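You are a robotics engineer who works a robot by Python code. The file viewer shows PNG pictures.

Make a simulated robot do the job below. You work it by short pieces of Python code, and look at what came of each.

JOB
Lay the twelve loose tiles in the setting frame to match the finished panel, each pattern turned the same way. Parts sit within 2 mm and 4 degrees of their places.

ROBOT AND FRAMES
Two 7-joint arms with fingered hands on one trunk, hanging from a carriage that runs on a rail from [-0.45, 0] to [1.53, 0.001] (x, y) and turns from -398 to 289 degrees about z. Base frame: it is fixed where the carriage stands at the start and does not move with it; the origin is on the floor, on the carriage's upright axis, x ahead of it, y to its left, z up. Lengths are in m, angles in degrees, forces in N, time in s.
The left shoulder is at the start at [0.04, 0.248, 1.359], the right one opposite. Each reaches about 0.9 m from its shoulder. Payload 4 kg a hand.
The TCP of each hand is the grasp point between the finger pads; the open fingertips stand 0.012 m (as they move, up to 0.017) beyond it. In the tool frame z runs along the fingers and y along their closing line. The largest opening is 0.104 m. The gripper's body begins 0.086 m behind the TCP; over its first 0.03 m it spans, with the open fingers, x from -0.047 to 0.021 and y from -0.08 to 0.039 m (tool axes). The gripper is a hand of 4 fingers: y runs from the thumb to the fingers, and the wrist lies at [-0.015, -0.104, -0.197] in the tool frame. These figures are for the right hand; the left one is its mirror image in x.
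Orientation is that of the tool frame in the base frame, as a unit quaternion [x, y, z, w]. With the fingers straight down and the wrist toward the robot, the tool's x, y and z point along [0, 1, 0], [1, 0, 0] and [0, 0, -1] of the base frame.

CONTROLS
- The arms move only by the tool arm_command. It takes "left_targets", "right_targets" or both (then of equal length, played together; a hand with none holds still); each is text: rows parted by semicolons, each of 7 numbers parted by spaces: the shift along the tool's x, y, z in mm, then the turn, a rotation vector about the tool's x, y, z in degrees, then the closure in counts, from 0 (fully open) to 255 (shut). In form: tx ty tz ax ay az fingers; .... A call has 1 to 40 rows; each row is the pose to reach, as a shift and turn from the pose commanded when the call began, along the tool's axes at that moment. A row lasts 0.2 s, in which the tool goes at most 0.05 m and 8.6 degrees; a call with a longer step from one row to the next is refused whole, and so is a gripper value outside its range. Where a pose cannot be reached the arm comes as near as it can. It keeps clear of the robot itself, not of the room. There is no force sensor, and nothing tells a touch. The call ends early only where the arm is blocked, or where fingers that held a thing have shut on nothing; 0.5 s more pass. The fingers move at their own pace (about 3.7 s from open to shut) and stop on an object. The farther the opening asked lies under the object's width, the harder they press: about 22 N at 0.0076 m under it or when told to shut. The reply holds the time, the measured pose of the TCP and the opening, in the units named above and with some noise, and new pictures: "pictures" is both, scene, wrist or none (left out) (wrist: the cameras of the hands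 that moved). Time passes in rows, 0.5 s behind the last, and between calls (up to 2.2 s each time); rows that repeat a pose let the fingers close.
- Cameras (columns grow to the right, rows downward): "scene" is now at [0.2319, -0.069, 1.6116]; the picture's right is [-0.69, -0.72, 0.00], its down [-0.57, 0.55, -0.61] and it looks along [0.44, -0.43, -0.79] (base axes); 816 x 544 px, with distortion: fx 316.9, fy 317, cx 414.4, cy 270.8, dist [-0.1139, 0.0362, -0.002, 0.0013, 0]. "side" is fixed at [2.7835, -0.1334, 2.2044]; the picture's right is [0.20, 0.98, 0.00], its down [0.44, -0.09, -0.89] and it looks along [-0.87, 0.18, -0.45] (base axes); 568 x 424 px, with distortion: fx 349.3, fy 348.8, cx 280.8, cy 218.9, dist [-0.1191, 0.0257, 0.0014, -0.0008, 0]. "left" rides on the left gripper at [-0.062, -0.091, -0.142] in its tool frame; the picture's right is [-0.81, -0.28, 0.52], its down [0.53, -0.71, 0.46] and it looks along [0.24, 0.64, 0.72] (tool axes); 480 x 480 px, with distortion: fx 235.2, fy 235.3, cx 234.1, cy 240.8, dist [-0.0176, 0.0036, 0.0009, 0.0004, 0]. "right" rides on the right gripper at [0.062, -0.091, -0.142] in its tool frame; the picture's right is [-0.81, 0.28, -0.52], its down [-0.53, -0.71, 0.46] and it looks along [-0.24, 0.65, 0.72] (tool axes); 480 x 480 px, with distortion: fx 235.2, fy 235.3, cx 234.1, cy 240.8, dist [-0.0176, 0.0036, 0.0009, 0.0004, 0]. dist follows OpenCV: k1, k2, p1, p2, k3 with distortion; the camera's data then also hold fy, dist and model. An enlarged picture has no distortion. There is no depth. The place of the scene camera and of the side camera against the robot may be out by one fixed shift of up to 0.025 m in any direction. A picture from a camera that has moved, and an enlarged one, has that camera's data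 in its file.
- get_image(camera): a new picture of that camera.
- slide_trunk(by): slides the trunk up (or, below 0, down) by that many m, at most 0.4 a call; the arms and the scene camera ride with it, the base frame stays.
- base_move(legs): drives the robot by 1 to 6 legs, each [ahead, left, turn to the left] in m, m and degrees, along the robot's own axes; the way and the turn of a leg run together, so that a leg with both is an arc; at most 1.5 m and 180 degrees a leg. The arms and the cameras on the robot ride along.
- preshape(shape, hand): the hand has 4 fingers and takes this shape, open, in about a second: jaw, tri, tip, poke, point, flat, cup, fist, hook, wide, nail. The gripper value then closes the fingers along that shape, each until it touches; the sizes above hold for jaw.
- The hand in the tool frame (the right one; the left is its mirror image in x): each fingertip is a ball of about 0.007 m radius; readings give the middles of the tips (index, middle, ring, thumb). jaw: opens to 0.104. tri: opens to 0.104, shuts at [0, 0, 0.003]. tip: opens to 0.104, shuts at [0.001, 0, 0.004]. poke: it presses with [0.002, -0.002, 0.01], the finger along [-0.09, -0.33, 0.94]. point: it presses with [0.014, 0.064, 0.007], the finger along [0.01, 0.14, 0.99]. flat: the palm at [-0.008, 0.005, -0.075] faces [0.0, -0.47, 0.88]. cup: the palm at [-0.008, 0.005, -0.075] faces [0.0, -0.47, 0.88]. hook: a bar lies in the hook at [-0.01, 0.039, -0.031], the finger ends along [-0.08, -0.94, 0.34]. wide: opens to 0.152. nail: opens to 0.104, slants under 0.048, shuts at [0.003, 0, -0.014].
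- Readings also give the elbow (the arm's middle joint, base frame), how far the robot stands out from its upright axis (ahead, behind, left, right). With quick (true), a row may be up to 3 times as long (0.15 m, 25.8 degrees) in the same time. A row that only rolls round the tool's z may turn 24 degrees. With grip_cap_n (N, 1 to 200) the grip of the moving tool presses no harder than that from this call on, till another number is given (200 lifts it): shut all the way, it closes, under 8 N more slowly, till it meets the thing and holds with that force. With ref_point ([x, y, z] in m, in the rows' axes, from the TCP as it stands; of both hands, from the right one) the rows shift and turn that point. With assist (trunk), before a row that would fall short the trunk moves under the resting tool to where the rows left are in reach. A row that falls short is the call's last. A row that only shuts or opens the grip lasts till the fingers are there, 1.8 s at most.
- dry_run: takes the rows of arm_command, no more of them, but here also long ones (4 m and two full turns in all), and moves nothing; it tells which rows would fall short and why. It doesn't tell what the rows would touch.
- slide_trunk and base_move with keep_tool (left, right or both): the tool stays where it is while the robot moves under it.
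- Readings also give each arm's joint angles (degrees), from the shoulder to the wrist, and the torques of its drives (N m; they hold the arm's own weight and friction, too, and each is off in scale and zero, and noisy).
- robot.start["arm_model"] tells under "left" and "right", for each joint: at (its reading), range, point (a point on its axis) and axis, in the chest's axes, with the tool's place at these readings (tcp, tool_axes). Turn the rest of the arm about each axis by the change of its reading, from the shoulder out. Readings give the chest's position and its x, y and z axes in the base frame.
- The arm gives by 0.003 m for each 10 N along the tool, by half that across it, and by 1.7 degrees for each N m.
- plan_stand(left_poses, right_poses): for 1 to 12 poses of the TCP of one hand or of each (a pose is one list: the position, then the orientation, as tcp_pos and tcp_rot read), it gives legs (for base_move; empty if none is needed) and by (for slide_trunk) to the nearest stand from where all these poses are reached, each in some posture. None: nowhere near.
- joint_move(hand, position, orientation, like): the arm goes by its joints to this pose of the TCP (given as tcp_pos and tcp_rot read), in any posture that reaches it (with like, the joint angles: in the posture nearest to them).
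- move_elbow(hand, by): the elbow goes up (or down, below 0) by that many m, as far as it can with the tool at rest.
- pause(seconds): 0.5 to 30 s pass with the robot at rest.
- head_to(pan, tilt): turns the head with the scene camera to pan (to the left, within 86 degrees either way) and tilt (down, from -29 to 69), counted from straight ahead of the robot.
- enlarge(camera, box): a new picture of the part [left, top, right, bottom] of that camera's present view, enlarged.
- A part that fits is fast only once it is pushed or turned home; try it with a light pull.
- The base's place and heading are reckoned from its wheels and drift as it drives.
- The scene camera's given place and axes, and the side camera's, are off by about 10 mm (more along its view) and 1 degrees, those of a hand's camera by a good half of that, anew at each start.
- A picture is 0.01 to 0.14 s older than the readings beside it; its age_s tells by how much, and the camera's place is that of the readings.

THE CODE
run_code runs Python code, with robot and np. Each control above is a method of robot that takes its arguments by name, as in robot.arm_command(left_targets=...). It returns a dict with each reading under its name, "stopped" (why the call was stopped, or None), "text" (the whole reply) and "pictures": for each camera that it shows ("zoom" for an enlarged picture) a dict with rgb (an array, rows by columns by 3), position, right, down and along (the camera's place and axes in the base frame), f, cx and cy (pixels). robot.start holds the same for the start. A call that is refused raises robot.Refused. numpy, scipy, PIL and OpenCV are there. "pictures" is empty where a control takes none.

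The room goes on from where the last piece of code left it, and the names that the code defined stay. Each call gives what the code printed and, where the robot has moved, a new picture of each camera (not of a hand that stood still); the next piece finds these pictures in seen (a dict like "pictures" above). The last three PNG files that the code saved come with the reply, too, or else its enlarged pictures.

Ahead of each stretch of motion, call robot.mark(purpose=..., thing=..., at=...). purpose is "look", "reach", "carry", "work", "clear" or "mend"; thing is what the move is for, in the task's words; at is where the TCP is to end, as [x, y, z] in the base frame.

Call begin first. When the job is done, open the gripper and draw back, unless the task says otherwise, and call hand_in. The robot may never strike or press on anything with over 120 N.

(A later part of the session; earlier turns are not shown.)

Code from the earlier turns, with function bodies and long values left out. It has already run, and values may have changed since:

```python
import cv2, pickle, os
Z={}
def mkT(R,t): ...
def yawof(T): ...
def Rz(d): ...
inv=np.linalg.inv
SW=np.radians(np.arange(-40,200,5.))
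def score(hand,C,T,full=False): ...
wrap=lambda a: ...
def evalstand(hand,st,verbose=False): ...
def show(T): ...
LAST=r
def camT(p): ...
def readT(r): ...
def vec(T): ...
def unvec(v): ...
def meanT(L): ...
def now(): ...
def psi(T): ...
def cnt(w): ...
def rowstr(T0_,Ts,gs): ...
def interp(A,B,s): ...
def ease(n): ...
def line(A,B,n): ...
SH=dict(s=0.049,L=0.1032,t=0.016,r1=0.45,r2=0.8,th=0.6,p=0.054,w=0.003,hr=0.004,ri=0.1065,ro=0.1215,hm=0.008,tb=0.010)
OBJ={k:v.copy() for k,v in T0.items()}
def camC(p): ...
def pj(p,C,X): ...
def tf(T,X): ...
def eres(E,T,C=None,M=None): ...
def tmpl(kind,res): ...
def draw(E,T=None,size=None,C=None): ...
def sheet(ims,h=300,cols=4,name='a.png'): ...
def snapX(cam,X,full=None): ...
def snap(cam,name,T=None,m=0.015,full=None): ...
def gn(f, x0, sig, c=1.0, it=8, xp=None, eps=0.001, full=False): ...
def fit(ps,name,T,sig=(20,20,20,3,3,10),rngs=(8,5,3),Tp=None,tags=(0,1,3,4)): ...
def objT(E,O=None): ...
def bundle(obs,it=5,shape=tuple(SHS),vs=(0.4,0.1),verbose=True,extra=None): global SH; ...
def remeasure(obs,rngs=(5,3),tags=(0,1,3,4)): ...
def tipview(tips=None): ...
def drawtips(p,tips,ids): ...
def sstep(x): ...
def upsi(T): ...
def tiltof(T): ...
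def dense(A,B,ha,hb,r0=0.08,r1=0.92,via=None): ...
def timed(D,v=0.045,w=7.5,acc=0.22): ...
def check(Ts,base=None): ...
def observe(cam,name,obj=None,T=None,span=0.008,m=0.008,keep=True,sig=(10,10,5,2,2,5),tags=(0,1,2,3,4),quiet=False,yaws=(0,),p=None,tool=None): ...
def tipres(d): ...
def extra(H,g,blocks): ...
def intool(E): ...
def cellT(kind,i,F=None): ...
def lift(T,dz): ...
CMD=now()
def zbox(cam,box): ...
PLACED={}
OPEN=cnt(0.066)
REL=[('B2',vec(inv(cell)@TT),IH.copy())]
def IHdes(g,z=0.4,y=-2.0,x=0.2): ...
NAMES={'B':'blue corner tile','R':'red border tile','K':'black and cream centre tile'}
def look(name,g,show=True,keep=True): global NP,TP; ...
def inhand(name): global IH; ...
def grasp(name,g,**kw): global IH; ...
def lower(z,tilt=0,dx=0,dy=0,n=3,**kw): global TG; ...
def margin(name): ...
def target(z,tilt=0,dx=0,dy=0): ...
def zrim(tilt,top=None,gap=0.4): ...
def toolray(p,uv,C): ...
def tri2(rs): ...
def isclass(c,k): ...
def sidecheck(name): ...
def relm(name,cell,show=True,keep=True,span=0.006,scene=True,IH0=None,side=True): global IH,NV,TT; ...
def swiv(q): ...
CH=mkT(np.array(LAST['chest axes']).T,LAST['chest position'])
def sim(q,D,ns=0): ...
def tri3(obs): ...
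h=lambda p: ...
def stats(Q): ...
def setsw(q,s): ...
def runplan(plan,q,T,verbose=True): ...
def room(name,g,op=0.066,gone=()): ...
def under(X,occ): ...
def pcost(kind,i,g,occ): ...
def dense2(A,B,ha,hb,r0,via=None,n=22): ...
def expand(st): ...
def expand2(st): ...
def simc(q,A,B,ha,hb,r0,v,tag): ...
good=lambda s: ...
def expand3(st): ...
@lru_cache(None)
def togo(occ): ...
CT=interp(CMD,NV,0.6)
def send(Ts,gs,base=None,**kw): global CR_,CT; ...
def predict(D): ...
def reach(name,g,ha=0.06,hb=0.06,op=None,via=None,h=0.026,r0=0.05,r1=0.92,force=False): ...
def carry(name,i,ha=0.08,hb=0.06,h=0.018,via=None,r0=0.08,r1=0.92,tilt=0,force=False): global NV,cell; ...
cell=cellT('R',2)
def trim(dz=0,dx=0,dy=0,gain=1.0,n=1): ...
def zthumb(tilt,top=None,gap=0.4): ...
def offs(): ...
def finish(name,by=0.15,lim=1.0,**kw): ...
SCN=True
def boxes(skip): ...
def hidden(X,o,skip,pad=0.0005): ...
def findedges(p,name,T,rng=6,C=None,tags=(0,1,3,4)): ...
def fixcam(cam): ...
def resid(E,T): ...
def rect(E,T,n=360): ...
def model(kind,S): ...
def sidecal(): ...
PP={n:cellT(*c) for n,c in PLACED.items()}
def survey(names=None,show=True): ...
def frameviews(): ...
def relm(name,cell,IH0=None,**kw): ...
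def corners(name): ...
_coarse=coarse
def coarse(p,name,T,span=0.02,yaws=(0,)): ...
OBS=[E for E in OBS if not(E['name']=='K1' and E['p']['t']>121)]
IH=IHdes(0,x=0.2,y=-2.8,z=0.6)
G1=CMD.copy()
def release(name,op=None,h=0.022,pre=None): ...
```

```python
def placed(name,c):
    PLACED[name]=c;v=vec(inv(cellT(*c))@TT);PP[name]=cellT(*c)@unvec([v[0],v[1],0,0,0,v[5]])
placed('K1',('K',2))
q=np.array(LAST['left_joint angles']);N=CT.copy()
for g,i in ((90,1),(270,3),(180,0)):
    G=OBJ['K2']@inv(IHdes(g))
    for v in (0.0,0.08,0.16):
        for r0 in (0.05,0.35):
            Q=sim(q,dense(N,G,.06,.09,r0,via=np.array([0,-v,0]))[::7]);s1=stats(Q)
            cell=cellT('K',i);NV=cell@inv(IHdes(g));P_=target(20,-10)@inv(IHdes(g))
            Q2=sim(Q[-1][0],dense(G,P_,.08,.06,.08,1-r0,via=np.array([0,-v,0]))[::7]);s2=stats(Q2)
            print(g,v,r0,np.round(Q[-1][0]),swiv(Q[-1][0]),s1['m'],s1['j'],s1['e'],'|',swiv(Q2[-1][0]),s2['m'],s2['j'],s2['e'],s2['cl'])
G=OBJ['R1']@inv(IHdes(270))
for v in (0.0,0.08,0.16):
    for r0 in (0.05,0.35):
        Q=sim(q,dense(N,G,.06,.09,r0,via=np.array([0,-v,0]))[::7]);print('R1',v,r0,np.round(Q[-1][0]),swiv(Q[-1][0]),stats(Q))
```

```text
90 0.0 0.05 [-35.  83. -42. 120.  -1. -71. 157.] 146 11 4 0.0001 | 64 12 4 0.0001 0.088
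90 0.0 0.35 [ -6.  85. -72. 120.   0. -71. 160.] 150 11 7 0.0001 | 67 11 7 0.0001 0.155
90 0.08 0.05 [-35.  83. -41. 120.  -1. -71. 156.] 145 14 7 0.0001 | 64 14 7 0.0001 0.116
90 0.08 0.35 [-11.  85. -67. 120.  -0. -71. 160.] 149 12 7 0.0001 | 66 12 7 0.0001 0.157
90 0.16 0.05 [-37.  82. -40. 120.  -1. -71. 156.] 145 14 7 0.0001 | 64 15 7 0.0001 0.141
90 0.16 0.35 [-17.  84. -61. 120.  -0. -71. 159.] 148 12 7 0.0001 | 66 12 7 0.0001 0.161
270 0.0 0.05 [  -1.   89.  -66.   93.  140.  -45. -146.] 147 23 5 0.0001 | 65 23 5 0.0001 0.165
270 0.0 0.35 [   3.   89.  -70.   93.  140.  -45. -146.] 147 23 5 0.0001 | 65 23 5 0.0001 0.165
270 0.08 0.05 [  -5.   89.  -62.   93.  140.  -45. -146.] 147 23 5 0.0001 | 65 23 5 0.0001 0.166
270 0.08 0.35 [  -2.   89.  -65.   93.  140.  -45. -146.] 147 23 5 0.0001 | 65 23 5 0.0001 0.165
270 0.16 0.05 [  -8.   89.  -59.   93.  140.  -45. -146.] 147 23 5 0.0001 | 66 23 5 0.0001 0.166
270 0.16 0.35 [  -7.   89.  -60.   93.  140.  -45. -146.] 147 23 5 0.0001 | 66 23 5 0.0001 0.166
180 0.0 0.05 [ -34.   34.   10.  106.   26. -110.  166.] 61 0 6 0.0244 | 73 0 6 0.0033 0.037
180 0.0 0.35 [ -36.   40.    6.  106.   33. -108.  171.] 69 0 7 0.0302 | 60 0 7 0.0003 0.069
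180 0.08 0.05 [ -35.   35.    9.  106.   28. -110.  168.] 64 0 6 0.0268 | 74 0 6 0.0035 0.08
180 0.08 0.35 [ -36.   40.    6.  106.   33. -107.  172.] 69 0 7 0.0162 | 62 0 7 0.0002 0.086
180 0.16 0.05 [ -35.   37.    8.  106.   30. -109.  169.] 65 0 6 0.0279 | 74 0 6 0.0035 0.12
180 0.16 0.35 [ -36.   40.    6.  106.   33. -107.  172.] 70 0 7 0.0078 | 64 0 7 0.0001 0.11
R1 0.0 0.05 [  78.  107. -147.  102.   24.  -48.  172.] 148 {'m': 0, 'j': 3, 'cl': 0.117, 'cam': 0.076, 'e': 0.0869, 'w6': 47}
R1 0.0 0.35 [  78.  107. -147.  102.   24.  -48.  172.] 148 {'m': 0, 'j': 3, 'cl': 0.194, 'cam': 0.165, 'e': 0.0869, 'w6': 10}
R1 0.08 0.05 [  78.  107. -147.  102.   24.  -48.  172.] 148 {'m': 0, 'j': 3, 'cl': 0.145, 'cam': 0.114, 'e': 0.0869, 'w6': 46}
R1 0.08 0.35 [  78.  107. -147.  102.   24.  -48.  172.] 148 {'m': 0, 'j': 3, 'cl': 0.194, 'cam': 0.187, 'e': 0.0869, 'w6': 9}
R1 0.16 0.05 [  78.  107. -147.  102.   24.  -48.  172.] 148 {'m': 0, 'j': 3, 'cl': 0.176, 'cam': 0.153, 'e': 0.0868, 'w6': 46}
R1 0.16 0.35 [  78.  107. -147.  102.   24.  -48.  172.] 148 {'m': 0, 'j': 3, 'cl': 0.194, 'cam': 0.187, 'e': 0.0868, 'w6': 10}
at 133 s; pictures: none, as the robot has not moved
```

```python
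V=np.array([0,-0.08,0])
for plan in ([('K2',1,90,dict(via=V,via2=V)),('R4',0,90),('K4',3,270),('K3',0,180),('R1',1,90,dict(via=V,via2=V))],
             [('R4',0,90),('K3',1,90),('K2',3,270),('K4',0,180),('R1',1,90)]):
    print(runplan(plan,q,N));print()
qq,m,cl,E=score('left',CH,OBJ['R1']@inv(IHdes(90)),True)
print([(int(np.degrees(s)),int(mm)) for s,mm in zip(SW,m[1])][::3]);print(np.round(qq[1][m[1].argmax()]))
```

```text
K2 pick -35 [-35.  83. -41. 120.  -1. -71. 156.] sw 145 {'m': 14, 'j': 7, 'cl': 0.131, 'cam': 0.105, 'e': 0.0001, 'w6': 47}
   place -176 [ 40.  33. -66.  69.  82. -41. -48.] sw 69 {'m': 14, 'j': 7, 'cl': 0.127, 'cam': 0.097, 'e': 0.0001, 'w6': 36}
R4 pick -185 [ 10.  79. -64. 102. 122. -26. -95.] sw 119 {'m': 34, 'j': 4, 'cl': 0.181, 'cam': 0.142, 'e': 0.0001, 'w6': 25}
   place -266 [  47.   22.  -75.   61.   89.  -87. -122.] sw 70 {'m': 26, 'j': 6, 'cl': 0.159, 'cam': 0.176, 'e': 0.0001, 'w6': 25}
K4 pick -90 [-14.  45. -32. 112. -10. -59.  76.] sw 57 {'m': 23, 'j': 4, 'cl': 0.044, 'cam': 0.04, 'e': 0.0001, 'w6': 32}
   place -176 [ 31.  44. -63.  86.  75. -39. -41.] sw 72 {'m': 24, 'j': 4, 'cl': 0.044, 'cam': 0.04, 'e': 0.0001, 'w6': 38}
K3 pick -138 [ 14.  65. -54.  96.  42. -28.  13.] sw 94 {'m': 38, 'j': 4, 'cl': 0.168, 'cam': 0.12, 'e': 0.0001, 'w6': 28}
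   place -176 [ 34.  36. -64.  81.  71. -40. -37.] sw 67 {'m': 39, 'j': 4, 'cl': 0.154, 'cam': 0.123, 'e': 0.0001, 'w6': 28}
R1 pick -162 [ 119.  136. -147.   58.  131.  -70. -143.] sw 111 {'m': 0, 'j': 3, 'cl': 0.154, 'cam': 0.123, 'e': 0.0464, 'w6': 13}
   place -176 [  76.   21. -130.   68.  146.  -12.  -63.] sw 122 {'m': 0, 'j': 3, 'cl': 0.211, 'cam': 0.143, 'e': 0.027, 'w6': 4}
[0, 0.044]

R4 pick -185 [  1.  78. -54. 102. 118. -27. -93.] sw 117 {'m': 33, 'j': 4, 'cl': 0.194, 'cam': 0.156, 'e': 0.0001, 'w6': 27}
   place -266 [  45.   21.  -70.   61.   84.  -90. -122.] sw 65 {'m': 23, 'j': 6, 'cl': 0.15, 'cam': 0.176, 'e': 0.0001, 'w6': 27}
K3 pick -228 [  35.   47.  -59.   63.   93.  -80. -112.] sw 81 {'m': 23, 'j': 6, 'cl': 0.15, 'cam': 0.208, 'e': 0.0001, 'w6': 79}
   place -176 [ 36.  30. -57.  69.  76. -45. -49.] sw 62 {'m': 33, 'j': 6, 'cl': 0.167, 'cam': 0.172, 'e': 0.0001, 'w6': 45}
K2 pick -215 [  -6.   89.  -61.   93.  140.  -45. -146.] sw 147 {'m': 22, 'j': 5, 'cl': 0.167, 'cam': 0.158, 'e': 0.0001, 'w6': 42}
   place -176 [ 26.  42. -55.  86.  72. -43. -43.] sw 67 {'m': 23, 'j': 5, 'cl': 0.161, 'cam': 0.12, 'e': 0.0001, 'w6': 39}
K4 pick -180 [ 10.  62. -51.  96.  93. -34. -66.] sw 91 {'m': 39, 'j': 4, 'cl': 0.161, 'cam': 0.12, 'e': 0.0001, 'w6': 34}
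   place -176 [ 30.  34. -57.  81.  68. -44. -39.] sw 61 {'m': 39, 'j': 4, 'cl': 0.144, 'cam': 0.122, 'e': 0.0001, 'w6': 34}
R1 pick -162 [ 119.  136. -147.   58.  131.  -69. -143.] sw 111 {'m': 0, 'j': 3, 'cl': 0.144, 'cam': 0.098, 'e': 0.043, 'w6': 6}
   place -176 [  66.   27. -111.   68.  110.  -20.  -42.] sw 104 {'m': 0, 'j': 3, 'cl': 0.175, 'cam': 0.108, 'e': 0.0162, 'w6': 5}
[0, 0.144]

[(-40, 0), (-25, -1), (-10, 0), (5, 2), (20, 6), (35, 12), (50, 18), (65, 25), (80, 18), (95, 12), (110, 5), (125, 0), (140, -3), (155, -13), (170, -5), (185, -5)]
[ -40.   28.   61.   58.   88.  -90. -136.]
at 133 s; pictures: none, as the robot has not moved
```

```python
print(room('R4',90,0.066))
reach('R4',90,via=np.array([0,-0.03,0]))
assert look('R4',90,False)
survey(['K1'],show=False)
grasp('R4',90,x=0.2,y=-2.5,z=0.6)
carry('R4',0,via=np.array([0,-0.08,0]),tilt=1.5,h=0.019)
relm('R4',cell,span=0.004);corners('R4');
```

```text
[(25.3, 'K4'), (94.6, 'K3')]
rows 12 psi -175 -185
predict [  0.  82. -53. 107. 119. -27. -91.] sw 118 {'m': 34, 'j': 4, 'cl': 0.194, 'cam': 0.171, 'e': 0.0001, 'w6': 26}
t 135.8 stopped None pos [ 0.9762 -0.3907  0.9115] psi 175.53 err(tool) [ 0.04  0.55 -0.6   0.04  0.08 -0.25] w 0.0659
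  q [-2.1, 81.9, -50.3, 106.5, 118.3, -26.9, -90.1] elbow [1.2518, -0.2541, 1.3677] chest [0.7464, -0.0001, 1.4402]
  tips [[-9.2, 40.0, 4.4], [9.4, 40.3, 3.7], [24.6, -6.8, -55.2], [0.3, -40.7, 2.7]]
R4 left 0.70 65 rms 0.08 d [-0.29 -0.51  0.06] dyaw -0.08 n [0.003 0.   ]
vs map [-0.52  0.22  0.11  0.07  0.01 -0.09] sd [0.08 0.16 0.29 0.21 0.25 0.15] 65 0.08
{'scene': array([ 0.03, -0.  ]), 'side': array([0.08, 0.65])}
K1 ('K', 2) free [ 0.5   0.22 -0.07  0.01  0.21 -0.  ] flat [ 0.5   0.23 -0.07] [(50, 0.29), (44, 0.19), (50, 0.27)]
t 138.9 stopped None pos [ 0.9764 -0.3906  0.8844] psi 175.19 err(tool) [-0.4   0.11  0.82  0.16  0.05  0.  ] w 0.044
  q [-2.1, 77.4, -50.5, 101.8, 117.0, -28.2, -92.3] elbow [1.249, -0.2505, 1.3481] chest [0.7463, -0.0001, 1.4402]
  tips [[-8.9, 28.1, 4.7], [9.3, 27.9, 3.7], [25.0, -7.6, -62.0], [0.0, -31.8, 3.5]]
in tool [ 0.23 -2.14  0.93] normal [-0.05 -0.13] yaw 0.02 59 0.17
rows 17 psi -185 -266
predict [  45.   21.  -68.   62.   85.  -92. -121.] sw 64 {'m': 21, 'j': 6, 'cl': 0.155, 'cam': 0.203, 'e': 0.0001, 'w6': 28}
t 142.7 stopped None pos [ 0.7051 -0.4523  0.9081] psi 94.18 err(tool) [-0.24  0.46  0.87 -0.2  -0.23 -0.05] w 0.0433
  q [45.1, 21.2, -68.8, 61.2, 85.8, -92.1, -121.5] elbow [0.9675, -0.3721, 1.2273] chest [0.7464, 0.0, 1.4398]
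  tips [[-8.9, 28.1, 4.7], [9.3, 27.9, 3.7], [24.7, -4.7, -65.0], [0.0, -31.8, 3.5]]
landmarks 473 rms 0.22 frame pts 134 vision-reading [-0.77  0.42  0.12 -0.11  0.   -0.03] sd [0.04 0.04 0.07 0.07 0.04 0.02] scene [ 0.09 -0.08] 61 side [0.09 0.68] 60
hand only  [ 1.09  0.44 17.84  1.98 -0.44 -0.05]
tile-cell  [ 1.1   0.41 17.89  1.99 -0.45 -0.06] sd [0.05 0.07 0.11 0.24 0.19 0.11] [(60, 0.11), (48, 0.19), (69, 0.35)]
in tool [ 0.16 -2.36  1.04] normal [ 0.18 -0.31] yaw -0.13  off in tool axes [ -1.19   0.93 -17.87]
  corner thumb  x-1 off x,y [-1.18  0.84] height 17.45
  corner thumb  x+1 off x,y [-1.19  0.96] height 16.63
  corner finger x-1 off x,y [-1.23  0.81] height 19.17
  corner finger x+1 off x,y [-1.23  0.93] height 18.35
at 143 s; pictures: scene, left, side, g.png, a.png
```

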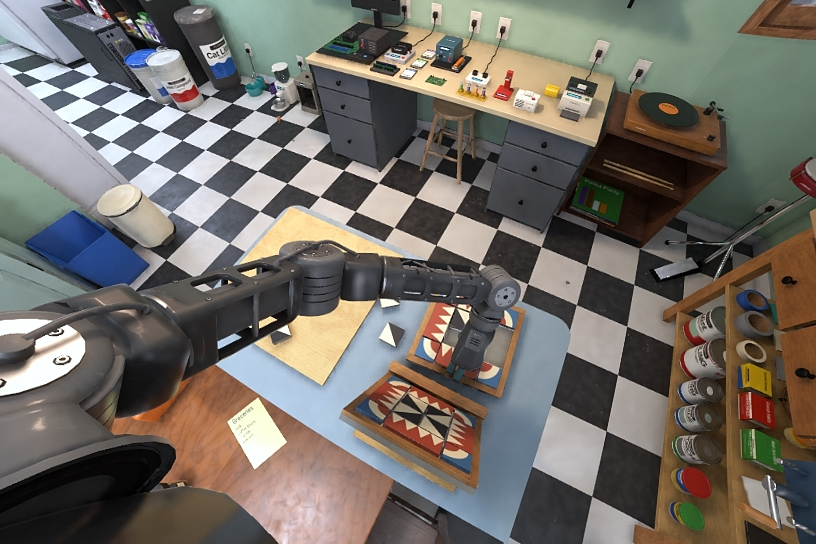

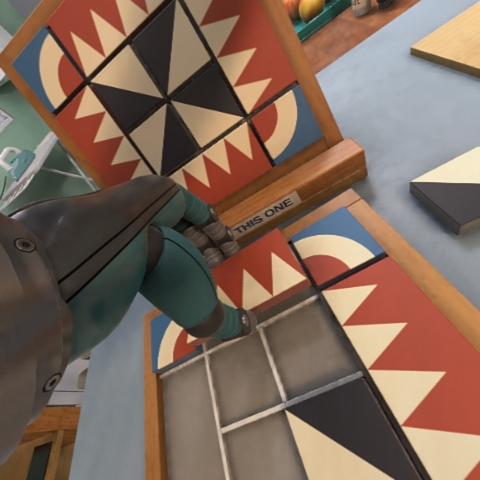

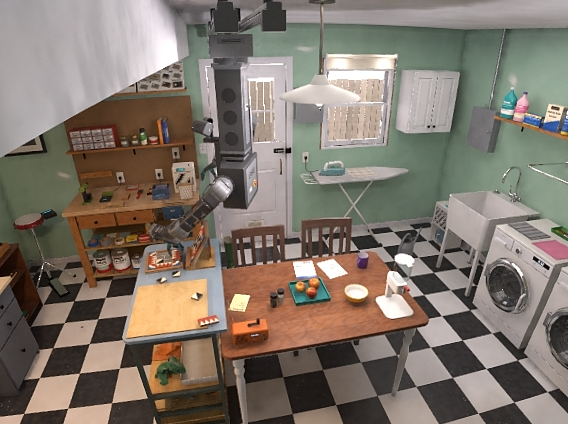

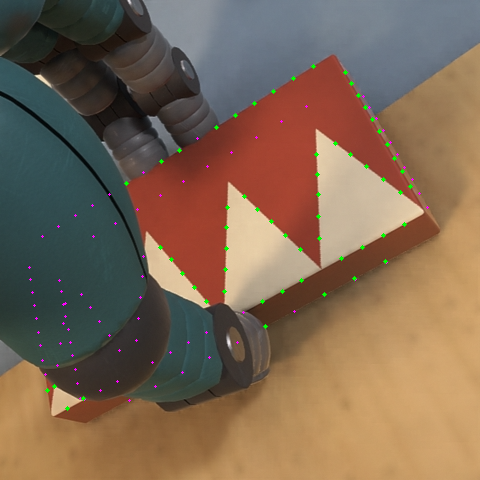

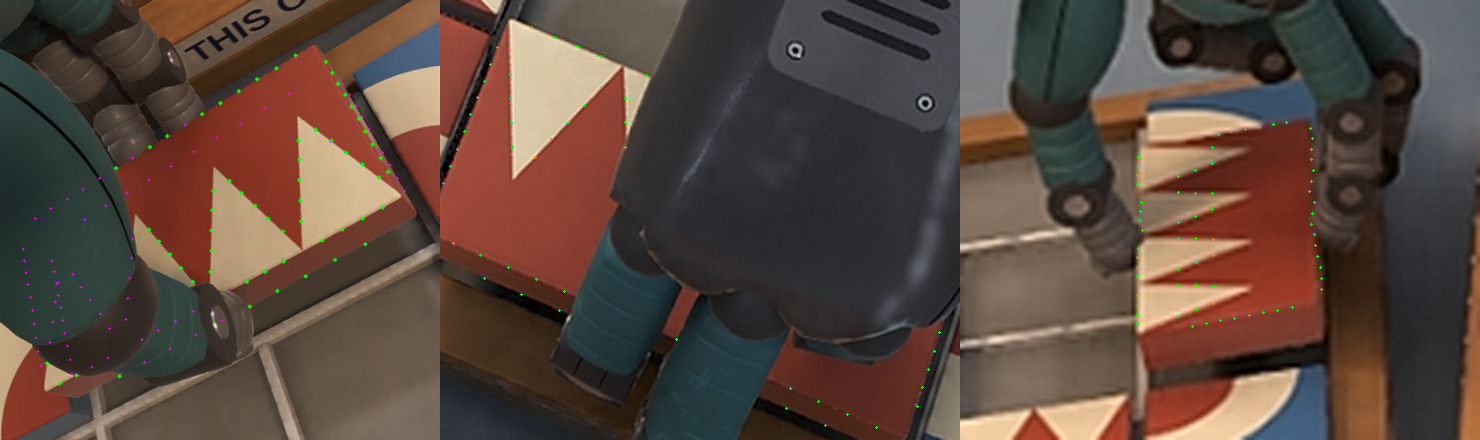

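```python
Z['l_panel']=zbox('left',[0,0,400,400])
lower(max(5.0,zrim(1.8)+0.4),1.8,dy=-0.1,n=4);G1=CMD.copy()
relm('R4',cell,span=0.002);corners('R4');print('arm miss',np.round(vec(inv(G1)@NV),2))
ok=finish('R4',by=0.1,op=0.063)
```

```text
aim [-0.   -0.45  4.99  1.8  -0.   -0.  ]
t 144.1 stopped None pos [ 0.7052 -0.4524  0.8966] psi 94.21 err(tool) [-0.41  0.33 -1.51  0.1  -0.1   0.05] w 0.0438
  q [44.7, 20.0, -69.0, 58.5, 85.2, -91.0, -123.5] elbow [0.961, -0.3667, 1.2237] chest [0.7464, -0.0001, 1.4398]
  tips [[-8.9, 28.1, 4.7], [9.3, 27.9, 3.7], [24.7, -4.7, -65.0], [-1.3, -31.6, 2.9]]
landmarks 461 rms 0.24 frame pts 131 vision-reading [ 0.28 -0.57  0.95 -0.09  0.09  0.06] sd [0.04 0.03 0.06 0.07 0.04 0.03] scene [ 0.11 -0.12] 70 side [0.08 0.68] 57
hand only  [ 0.49 -0.62  5.58  1.41 -0.93  1.01]
tile-cell  [ 0.5  -0.69  5.69  1.38 -1.    0.97] sd [0.05 0.07 0.12 0.3  0.17 0.11] [(61, 0.18), (44, 0.3), (70, 0.41)]
in tool [-0.23 -2.35  0.9 ] normal [1.15 0.09] yaw 0.95  off in tool axes [-0.49 -0.55 -5.71]
  corner thumb  x-1 off x,y [-1.15  0.52] height 6.01
  corner thumb  x+1 off x,y [-1.18 -1.22] height 4.19
  corner finger x-1 off x,y [-0.3  0.5] height 7.20
  corner finger x+1 off x,y [-0.33 -1.24] height 5.37
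arm miss [-0.12 -0.24 -0.56  0.01 -0.    0.11]
corner offsets [1.13 1.31]
to go [ 0.69  0.53 -0.96]
t 146.7 stopped None pos [ 0.7052 -0.453   0.919 ] psi 93.15 err(tool) [-0.82 -0.45 -1.41  0.41  0.51  0.05] w 0.0626
  q [45.2, 22.1, -68.2, 63.6, 85.6, -92.7, -121.4] elbow [0.9716, -0.3744, 1.2283] chest [0.7464, -0.0001, 1.4398]
  tips [[-8.6, 37.8, 4.4], [8.3, 39.3, 3.9], [24.7, -7.2, -55.6], [0.8, -39.9, 3.2]]
landmarks 481 rms 0.20 frame pts 155 vision-reading [ 1.21  0.12  1.28 -0.11 -0.   -0.03] sd [0.05 0.05 0.07 0.07 0.04 0.03] scene [ 0.13 -0.22] 69 side [0.16 0.66] 70
hand only  [ 0.36 -0.18 -0.01  0.6  -0.08  0.07]
tile-cell  [ 0.33 -0.35  0.11  0.2  -0.1   0.14] sd [0.05 0.08 0.14 0.44 0.23 0.12] [(60, 0.36), (43, 0.56), (69, 0.7)]
in tool [-1.46 -2.74 28.6 ] normal [0.78 0.98] yaw 1.11  off in tool axes [-0.33 -0.35 -0.13]
release shift of underside (tool axes) [-0.3  -0.47  5.58]
SEATED
at 147 s; pictures: scene, left, side, a.png
```

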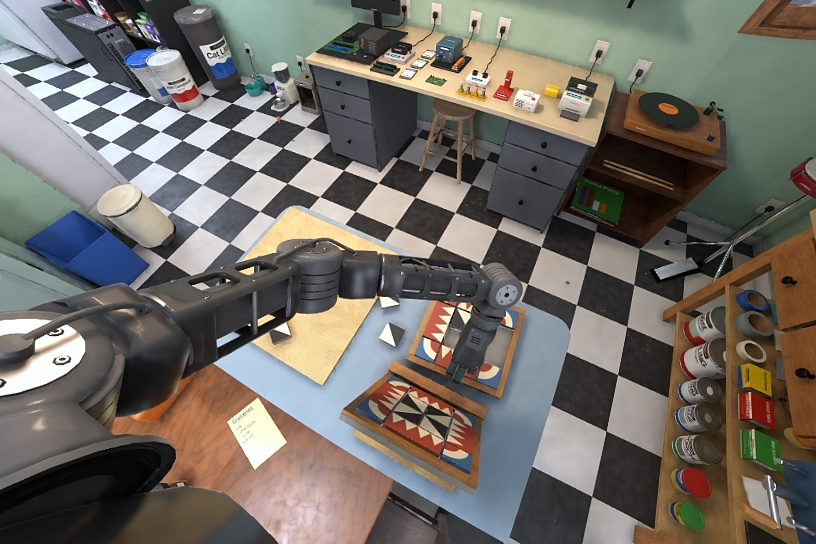

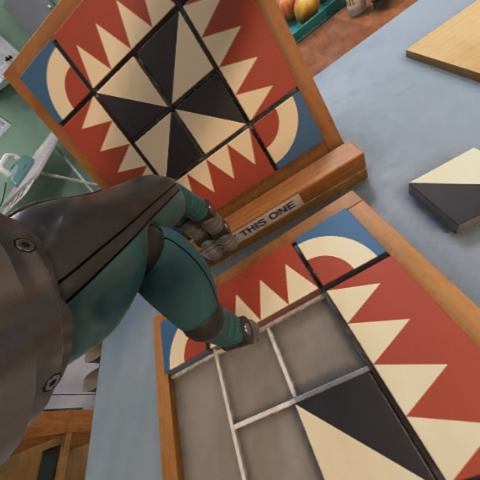

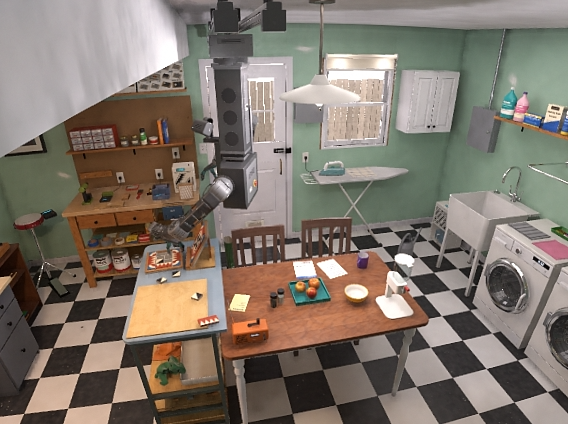

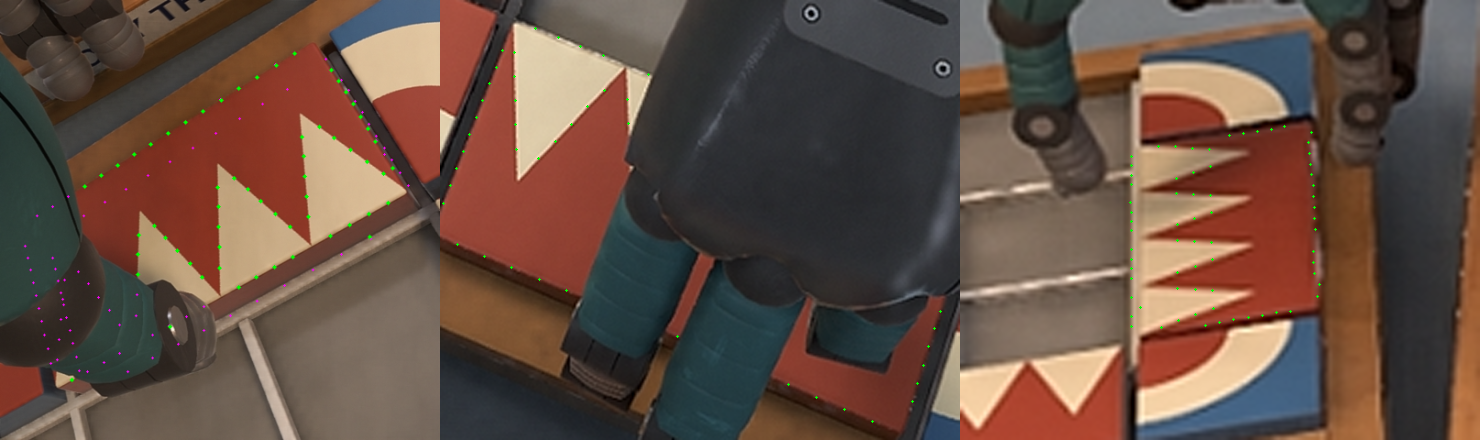

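```python
placed('R4',('R',0))
def inhand(name):
    global IH
    N=now();E=observe('left',name,T=N@IH,keep=False,quiet=True,span=0.003,sig=(2,2,2,3,3,3));I=inv(N)@E['T']
    print('in tool',np.round(I[:3,3]*1e3,2),'normal',np.round(np.degrees(I[:2,2]),2),'yaw',np.round((yawof(E['T'])-psi(N)+45)%90-45,2),len(E['idx']),round(E['rms'],2))
    if len(E['idx'])>=25: IH=I
    return E
def setK(name,tilt=-10):
    relm(name,cell,span=0.003);d,w=corners(name);assert np.abs(d[:,:2]).max()<4
    lower(9.3,tilt,dy=-0.075*tilt,n=4);G1=CMD.copy()
    relm(name,cell,span=0.0015);d,w=corners(name);print('arm miss',np.round(vec(inv(G1)@NV),2),'thumb limit',zthumb(tilt,SH['t']*1e3))
    lo=w[:,1]*tilt<0;pre=(-d[:,0].mean(),-d[lo,1].mean()+0.05,2.4-d[lo,2].mean(),wrap(yawof(cell)-yawof(TT)));print('pre',np.round(pre,2));return pre
reach('K3',90,via=np.array([0,-0.02,0]))
assert look('K3',90,False)
grasp('K3',90,x=0.1,y=-2.5,z=0.6)
carry('K3',1,tilt=-10,h=0.022)
pre=setK('K3')
```

```text
rows 11 psi -267 -228
predict [  35.   50.  -57.   69.   93.  -82. -109.] sw 80 {'m': 20, 'j': 6, 'cl': 0.159, 'cam': 0.223, 'e': 0.0001, 'w6': 81}
t 149.1 stopped None pos [ 0.9356 -0.5295  0.9055] psi 131.52 err(tool) [-0.16  1.81  0.65 -0.17 -0.09  0.34] w 0.0652
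  q [35.9, 49.7, -58.5, 68.2, 93.6, -81.5, -109.1] elbow [1.1292, -0.3422, 1.265] chest [0.7472, 0.0001, 1.4381]
  tips [[-8.8, 40.5, 4.2], [8.3, 39.3, 3.9], [24.7, -7.2, -55.6], [-0.4, -40.5, 3.3]]
K3 left 0.82 48 rms 0.36 d [-0.09  0.86 -1.91] dyaw -0.05 n [-0.145 -0.001]
vs map [ 0.33  0.82 -1.77 -0.09 -0.03 -0.06] sd [0.11 0.17 0.35 0.23 0.24 0.17] 48 0.38
t 152.1 stopped None pos [ 0.9407 -0.5311  0.8805] psi 132.06 err(tool) [ 0.35 -1.2  -1.4   0.28  0.06 -0.32] w 0.0444
  q [35.1, 47.1, -58.7, 63.2, 92.6, -79.6, -112.0] elbow [1.1159, -0.3424, 1.2507] chest [0.7473, 0.0, 1.4381]
  tips [[-9.5, 28.0, 4.2], [8.0, 27.7, 3.5], [24.9, -7.3, -62.2], [0.5, -31.5, 3.1]]
in tool [ 0.23 -1.18  1.69] normal [ 0.53 -0.98] yaw 0.59 42 0.4
rows 13 psi -228 -176
predict [ 41.  29. -61.  71.  65. -55. -36.] sw 62 {'m': 34, 'j': 6, 'cl': 0.173, 'cam': 0.187, 'e': 0.0001, 'w6': 54}
t 155.1 stopped None pos [ 0.6815 -0.5668  0.9121] psi -175.32 err(tool) [ 2.31  0.98  0.03  0.17  0.09 -0.43] w 0.0444
  q [40.8, 28.6, -61.0, 70.2, 64.8, -54.7, -36.0] elbow [1.0159, -0.3653, 1.2239] chest [0.7466, 0.0006, 1.4394]
  tips [[-9.5, 28.0, 4.2], [8.0, 27.7, 3.5], [25.7, -5.3, -64.6], [0.5, -31.5, 3.1]]
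landmarks 852 rms 0.29 frame pts 164 vision-reading [-0.85 -0.28  0.5  -0.1  -0.01  0.19] sd [0.05 0.05 0.07 0.06 0.05 0.02] scene [ 0.1  -0.08] 97 side [0.17 0.67] 69
hand only  [ -1.48   2.25  21.91 -10.77  -0.33  -0.25]
tile-cell  [ -1.27   1.96  22.82 -11.22  -0.27  -0.09] sd [0.08 0.11 0.23 0.26 0.28 0.15] [(45, 0.51), (53, 0.32), (42, 0.22)]
in tool [ 0.06 -2.03  0.2 ] normal [0.87 0.17] yaw -0.41  off in tool axes [  1.52  -2.44 -22.76]
  corner thumb  x-1 off x,y [ 1.25 -0.28] height 28.03
  corner thumb  x+1 off x,y [ 1.25 -0.22] height 27.79
  corner finger x-1 off x,y [ 1.15 -1.23] height 18.38
  corner finger x+1 off x,y [ 1.15 -1.17] height 18.14
aim [ -0.     2.66   9.13 -10.     0.    -0.  ]
t 156.3 stopped None pos [ 0.6814 -0.5638  0.8991] psi -175.43 err(tool) [-0.85 -0.61 -1.07 -0.27 -0.06  0.03] w 0.044
  q [39.5, 28.2, -60.5, 68.7, 65.6, -52.2, -38.2] elbow [1.0154, -0.3589, 1.2192] chest [0.7466, 0.0005, 1.4393]
  tips [[-9.5, 28.0, 4.2], [8.6, 27.8, 3.8], [24.9, -4.1, -66.0], [-0.7, -31.9, 2.4]]
landmarks 799 rms 0.30 frame pts 158 vision-reading [ 0.28 -0.02  0.72 -0.02 -0.08  0.07] sd [0.04 0.04 0.06 0.05 0.04 0.02] scene [ 0.11 -0.17] 93 side [0.17 0.67] 69
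hand only  [ 0.59  2.42  8.4  -8.85 -0.36  0.69]
tile-cell  [ 0.87  2.07  9.63 -9.8  -0.29  0.87] sd [0.08 0.12 0.24 0.32 0.28 0.15] [(41, 0.51), (47, 0.48), (39, 0.25)]
in tool [-0.24 -2.08  0.14] normal [1.1  0.26] yaw 0.53  off in tool axes [-0.75  0.44 -9.85]
  corner thumb  x-1 off x,y [-1.32  0.48] height 14.15
  corner thumb  x+1 off x,y [-1.33 -0.29] height 13.96
  corner finger x-1 off x,y [-0.6  -0.25] height 5.71
  corner finger x+1 off x,y [-0.6  -1.02] height 5.52
arm miss [-0.57 -0.63 -0.35 -0.29 -0.14  0.1 ] thumb limit 6.418235592936092
pre [ 0.96  0.69 -3.21 -0.89]
at 156 s; pictures: scene, left, side, g.png, a.png
```

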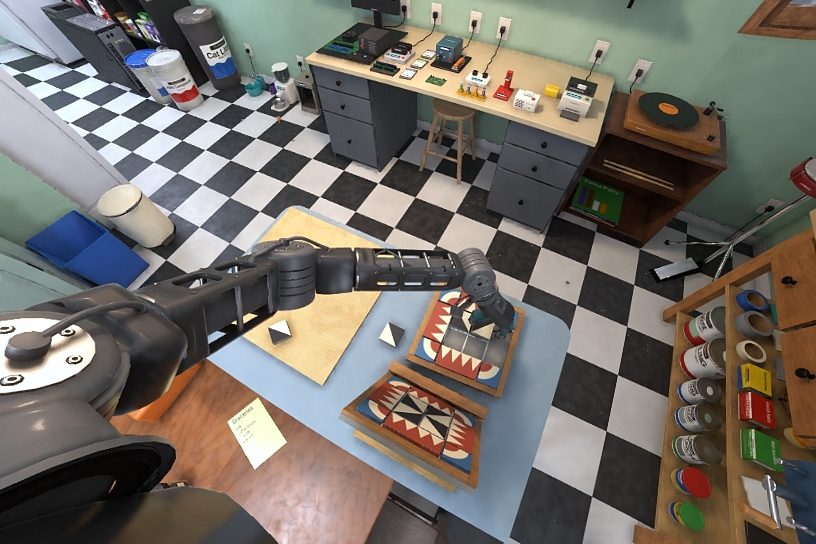

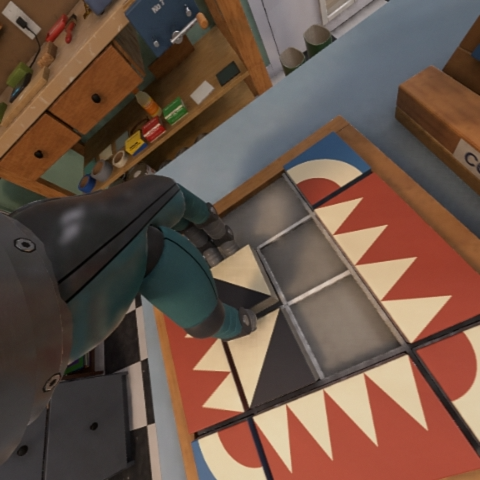

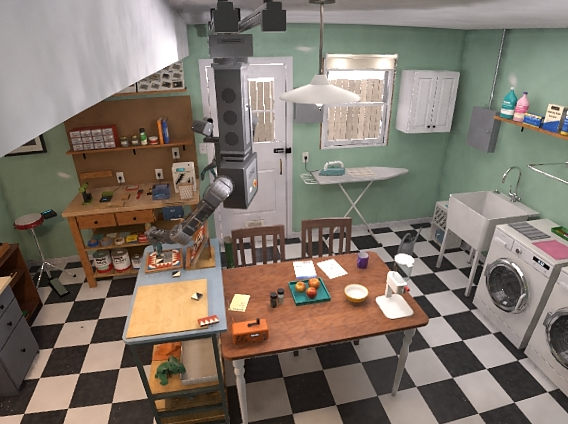

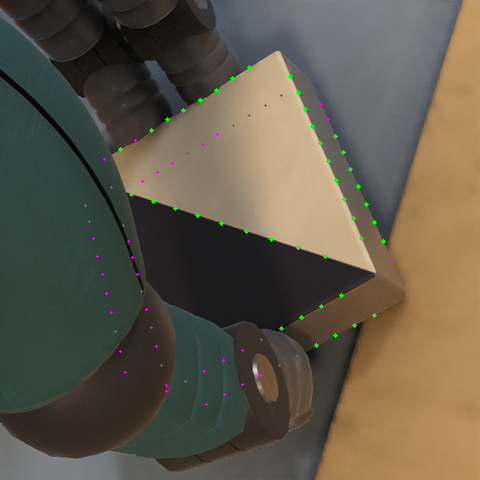

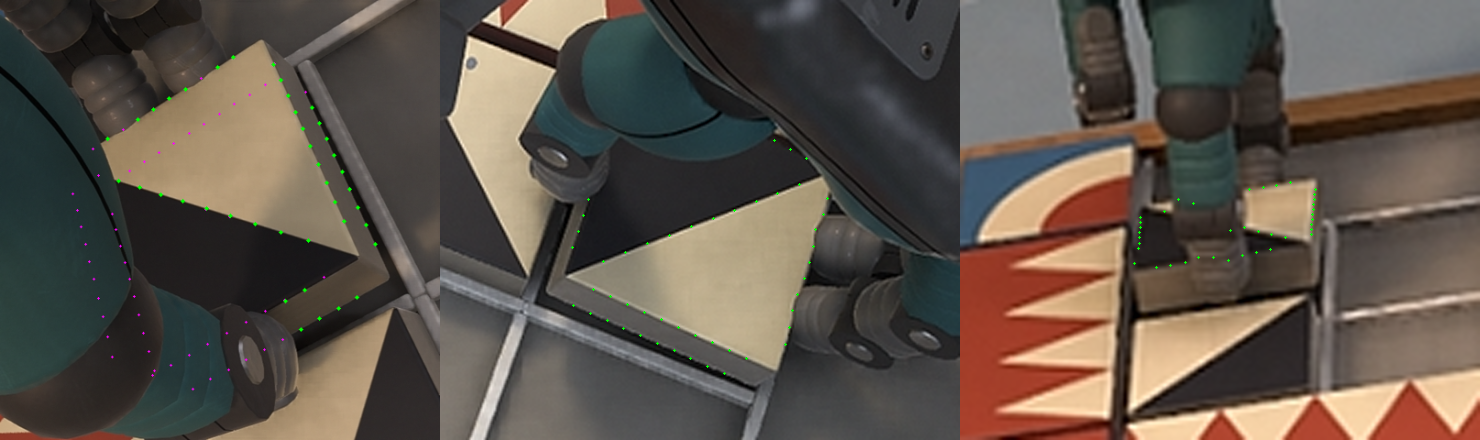

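```python
ok=release('K3',pre=(0.9,0.6,-2.8,-0.8));corners('K3');
```

```text
t 158.9 stopped None pos [ 0.6818 -0.5655  0.919 ] psi -176.41 err(tool) [ 0.55 -0.96 -1.27 -0.03  0.16  0.11] w 0.0661
  q [40.3, 29.6, -60.0, 71.7, 65.9, -54.5, -37.6] elbow [1.021, -0.3628, 1.2238] chest [0.7466, 0.0005, 1.4393]
  tips [[-9.0, 39.9, 3.1], [6.9, 39.5, 4.2], [24.5, -6.6, -55.2], [-0.1, -41.4, 3.7]]
landmarks 862 rms 0.29 frame pts 174 vision-reading [-0.    0.48  0.7  -0.03 -0.08  0.07] sd [0.05 0.05 0.07 0.06 0.05 0.02] scene [ 0.09 -0.11] 102 side [0.18 0.67] 69
hand only  [-0.78  0.74 -1.99  1.49 -0.45 -0.28]
tile-cell  [-0.37  0.13  0.05 -0.09 -0.38 -0.16] sd [0.09 0.08 0.27 0.34 0.43 0.16] [(41, 0.52), (60, 0.57), (40, 0.48)]
in tool [-0.9   0.64 29.51] normal [ 1.21 -9.34] yaw 0.46  off in tool axes [ 0.37  0.11 -0.07]
release shift of underside (tool axes) [ 0.31 -0.22  6.98]
SEATED
  corner thumb  x-1 off x,y [0.35 0.04] height 0.26
  corner thumb  x+1 off x,y [0.35 0.17] height -0.07
  corner finger x-1 off x,y [0.21 0.04] height 0.18
  corner finger x+1 off x,y [0.21 0.17] height -0.15
at 159 s; pictures: scene, left, side, a.png
```

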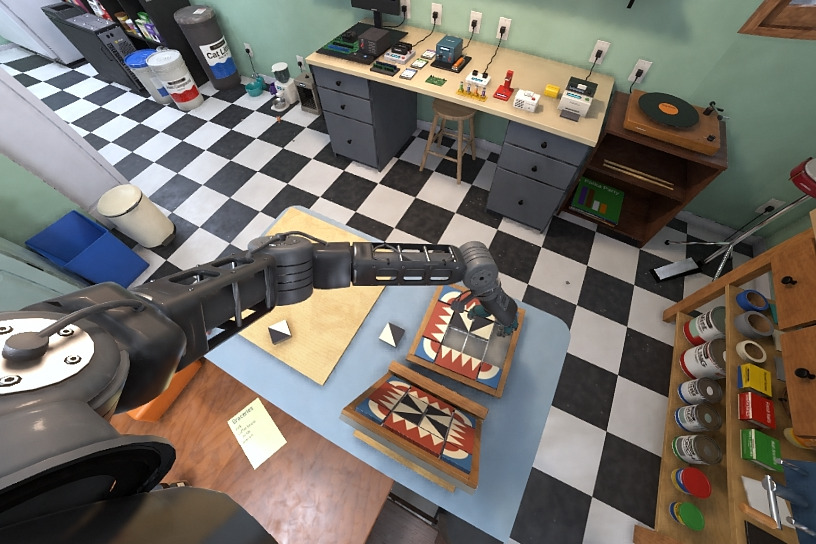

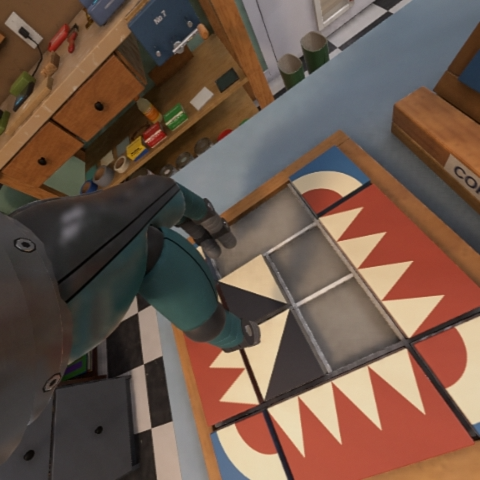

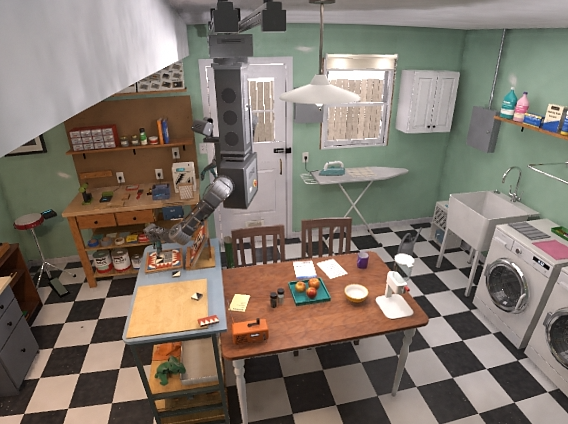

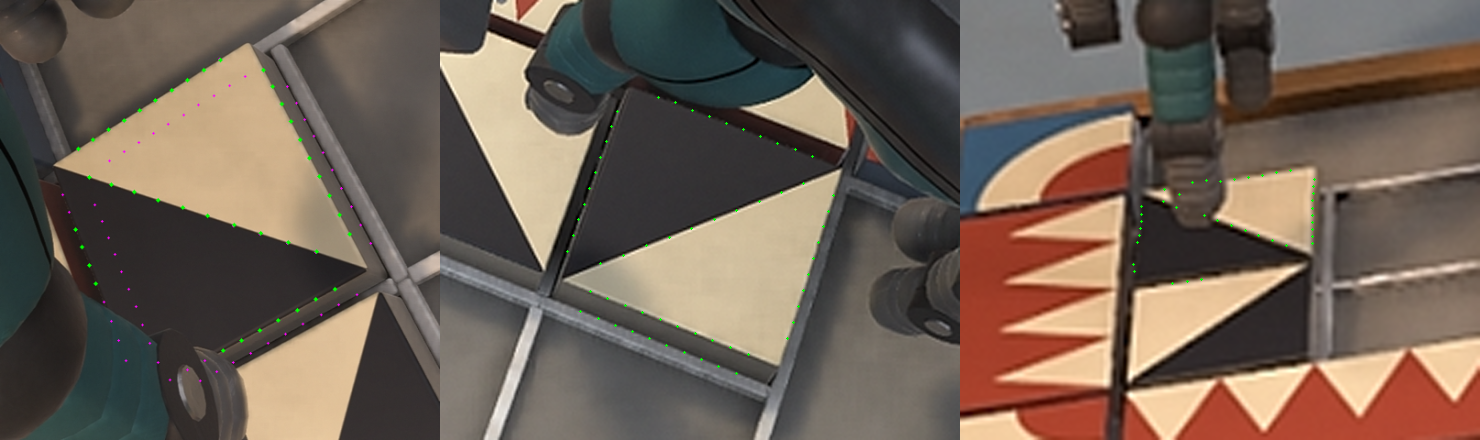

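```python
placed('K3',('K',1))
reach('K2',270,via=np.array([0,-0.04,0]),ha=0.04,hb=0.04)
print(look('K2',270))
survey(['R4','K3','B4','B3'],show=True)
```

```text
rows 17 psi -176 -215
predict [  -4.   94.  -63.   98.  142.  -44. -146.] sw 149 {'m': 21, 'j': 5, 'cl': 0.174, 'cam': 0.178, 'e': 0.0001, 'w6': 44}
t 162.8 stopped None pos [ 1.1451 -0.3105  0.911 ] psi 144.82 err(tool) [-0.15  0.13  0.    0.05  0.02  0.06] w 0.0661
  q [-5.3, 94.0, -62.0, 97.1, 142.4, -44.2, -146.5] elbow [1.2623, -0.2521, 1.4321] chest [0.7466, 0.0005, 1.4394]
  tips [[-9.0, 39.9, 3.1], [6.9, 39.5, 4.2], [24.5, -6.6, -55.2], [-0.1, -41.4, 3.7]]
K2 left 0.84 47 rms 0.28 d [-0.78  0.58 -0.26] dyaw -0.00 n [-0.006 -0.003]
vs map [ 0.05 -1.12 -0.56  0.05  0.09  0.03] sd [0.12 0.19 0.37 0.23 0.24 0.16] 48 0.29
True
{'scene': array([ 0.07, -0.07]), 'side': array([0.08, 0.65])}
R4 ('R', 0) free [ 0.22 -0.68 -0.58 -1.55  0.16  0.08] flat [ 0.22 -0.5   0.13] [(92, 0.22), (11, 0.69), (92, 0.33)]
K3 ('K', 1) free [-0.44  0.   -0.16  2.03 -0.72 -0.6 ] flat [-0.42  0.1  -0.14] [(50, 0.51), (48, 0.43), (50, 0.56)]
B4 ('B', 1) free [ 0.18 -0.51  0.04 -0.3   0.69  0.27] flat [ 0.24 -0.54  0.04] [(64, 0.41), (26, 0.27), (65, 0.25)]
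B3 ('B', 0) free [-0.21 -0.17  1.85  0.2   1.15 -0.69] flat [-0.09 -0.68 -0.52] [(66, 0.31), (8, 0.58), (66, 0.29)]
at 163 s; pictures: scene, left, side, a.png, b.png
```

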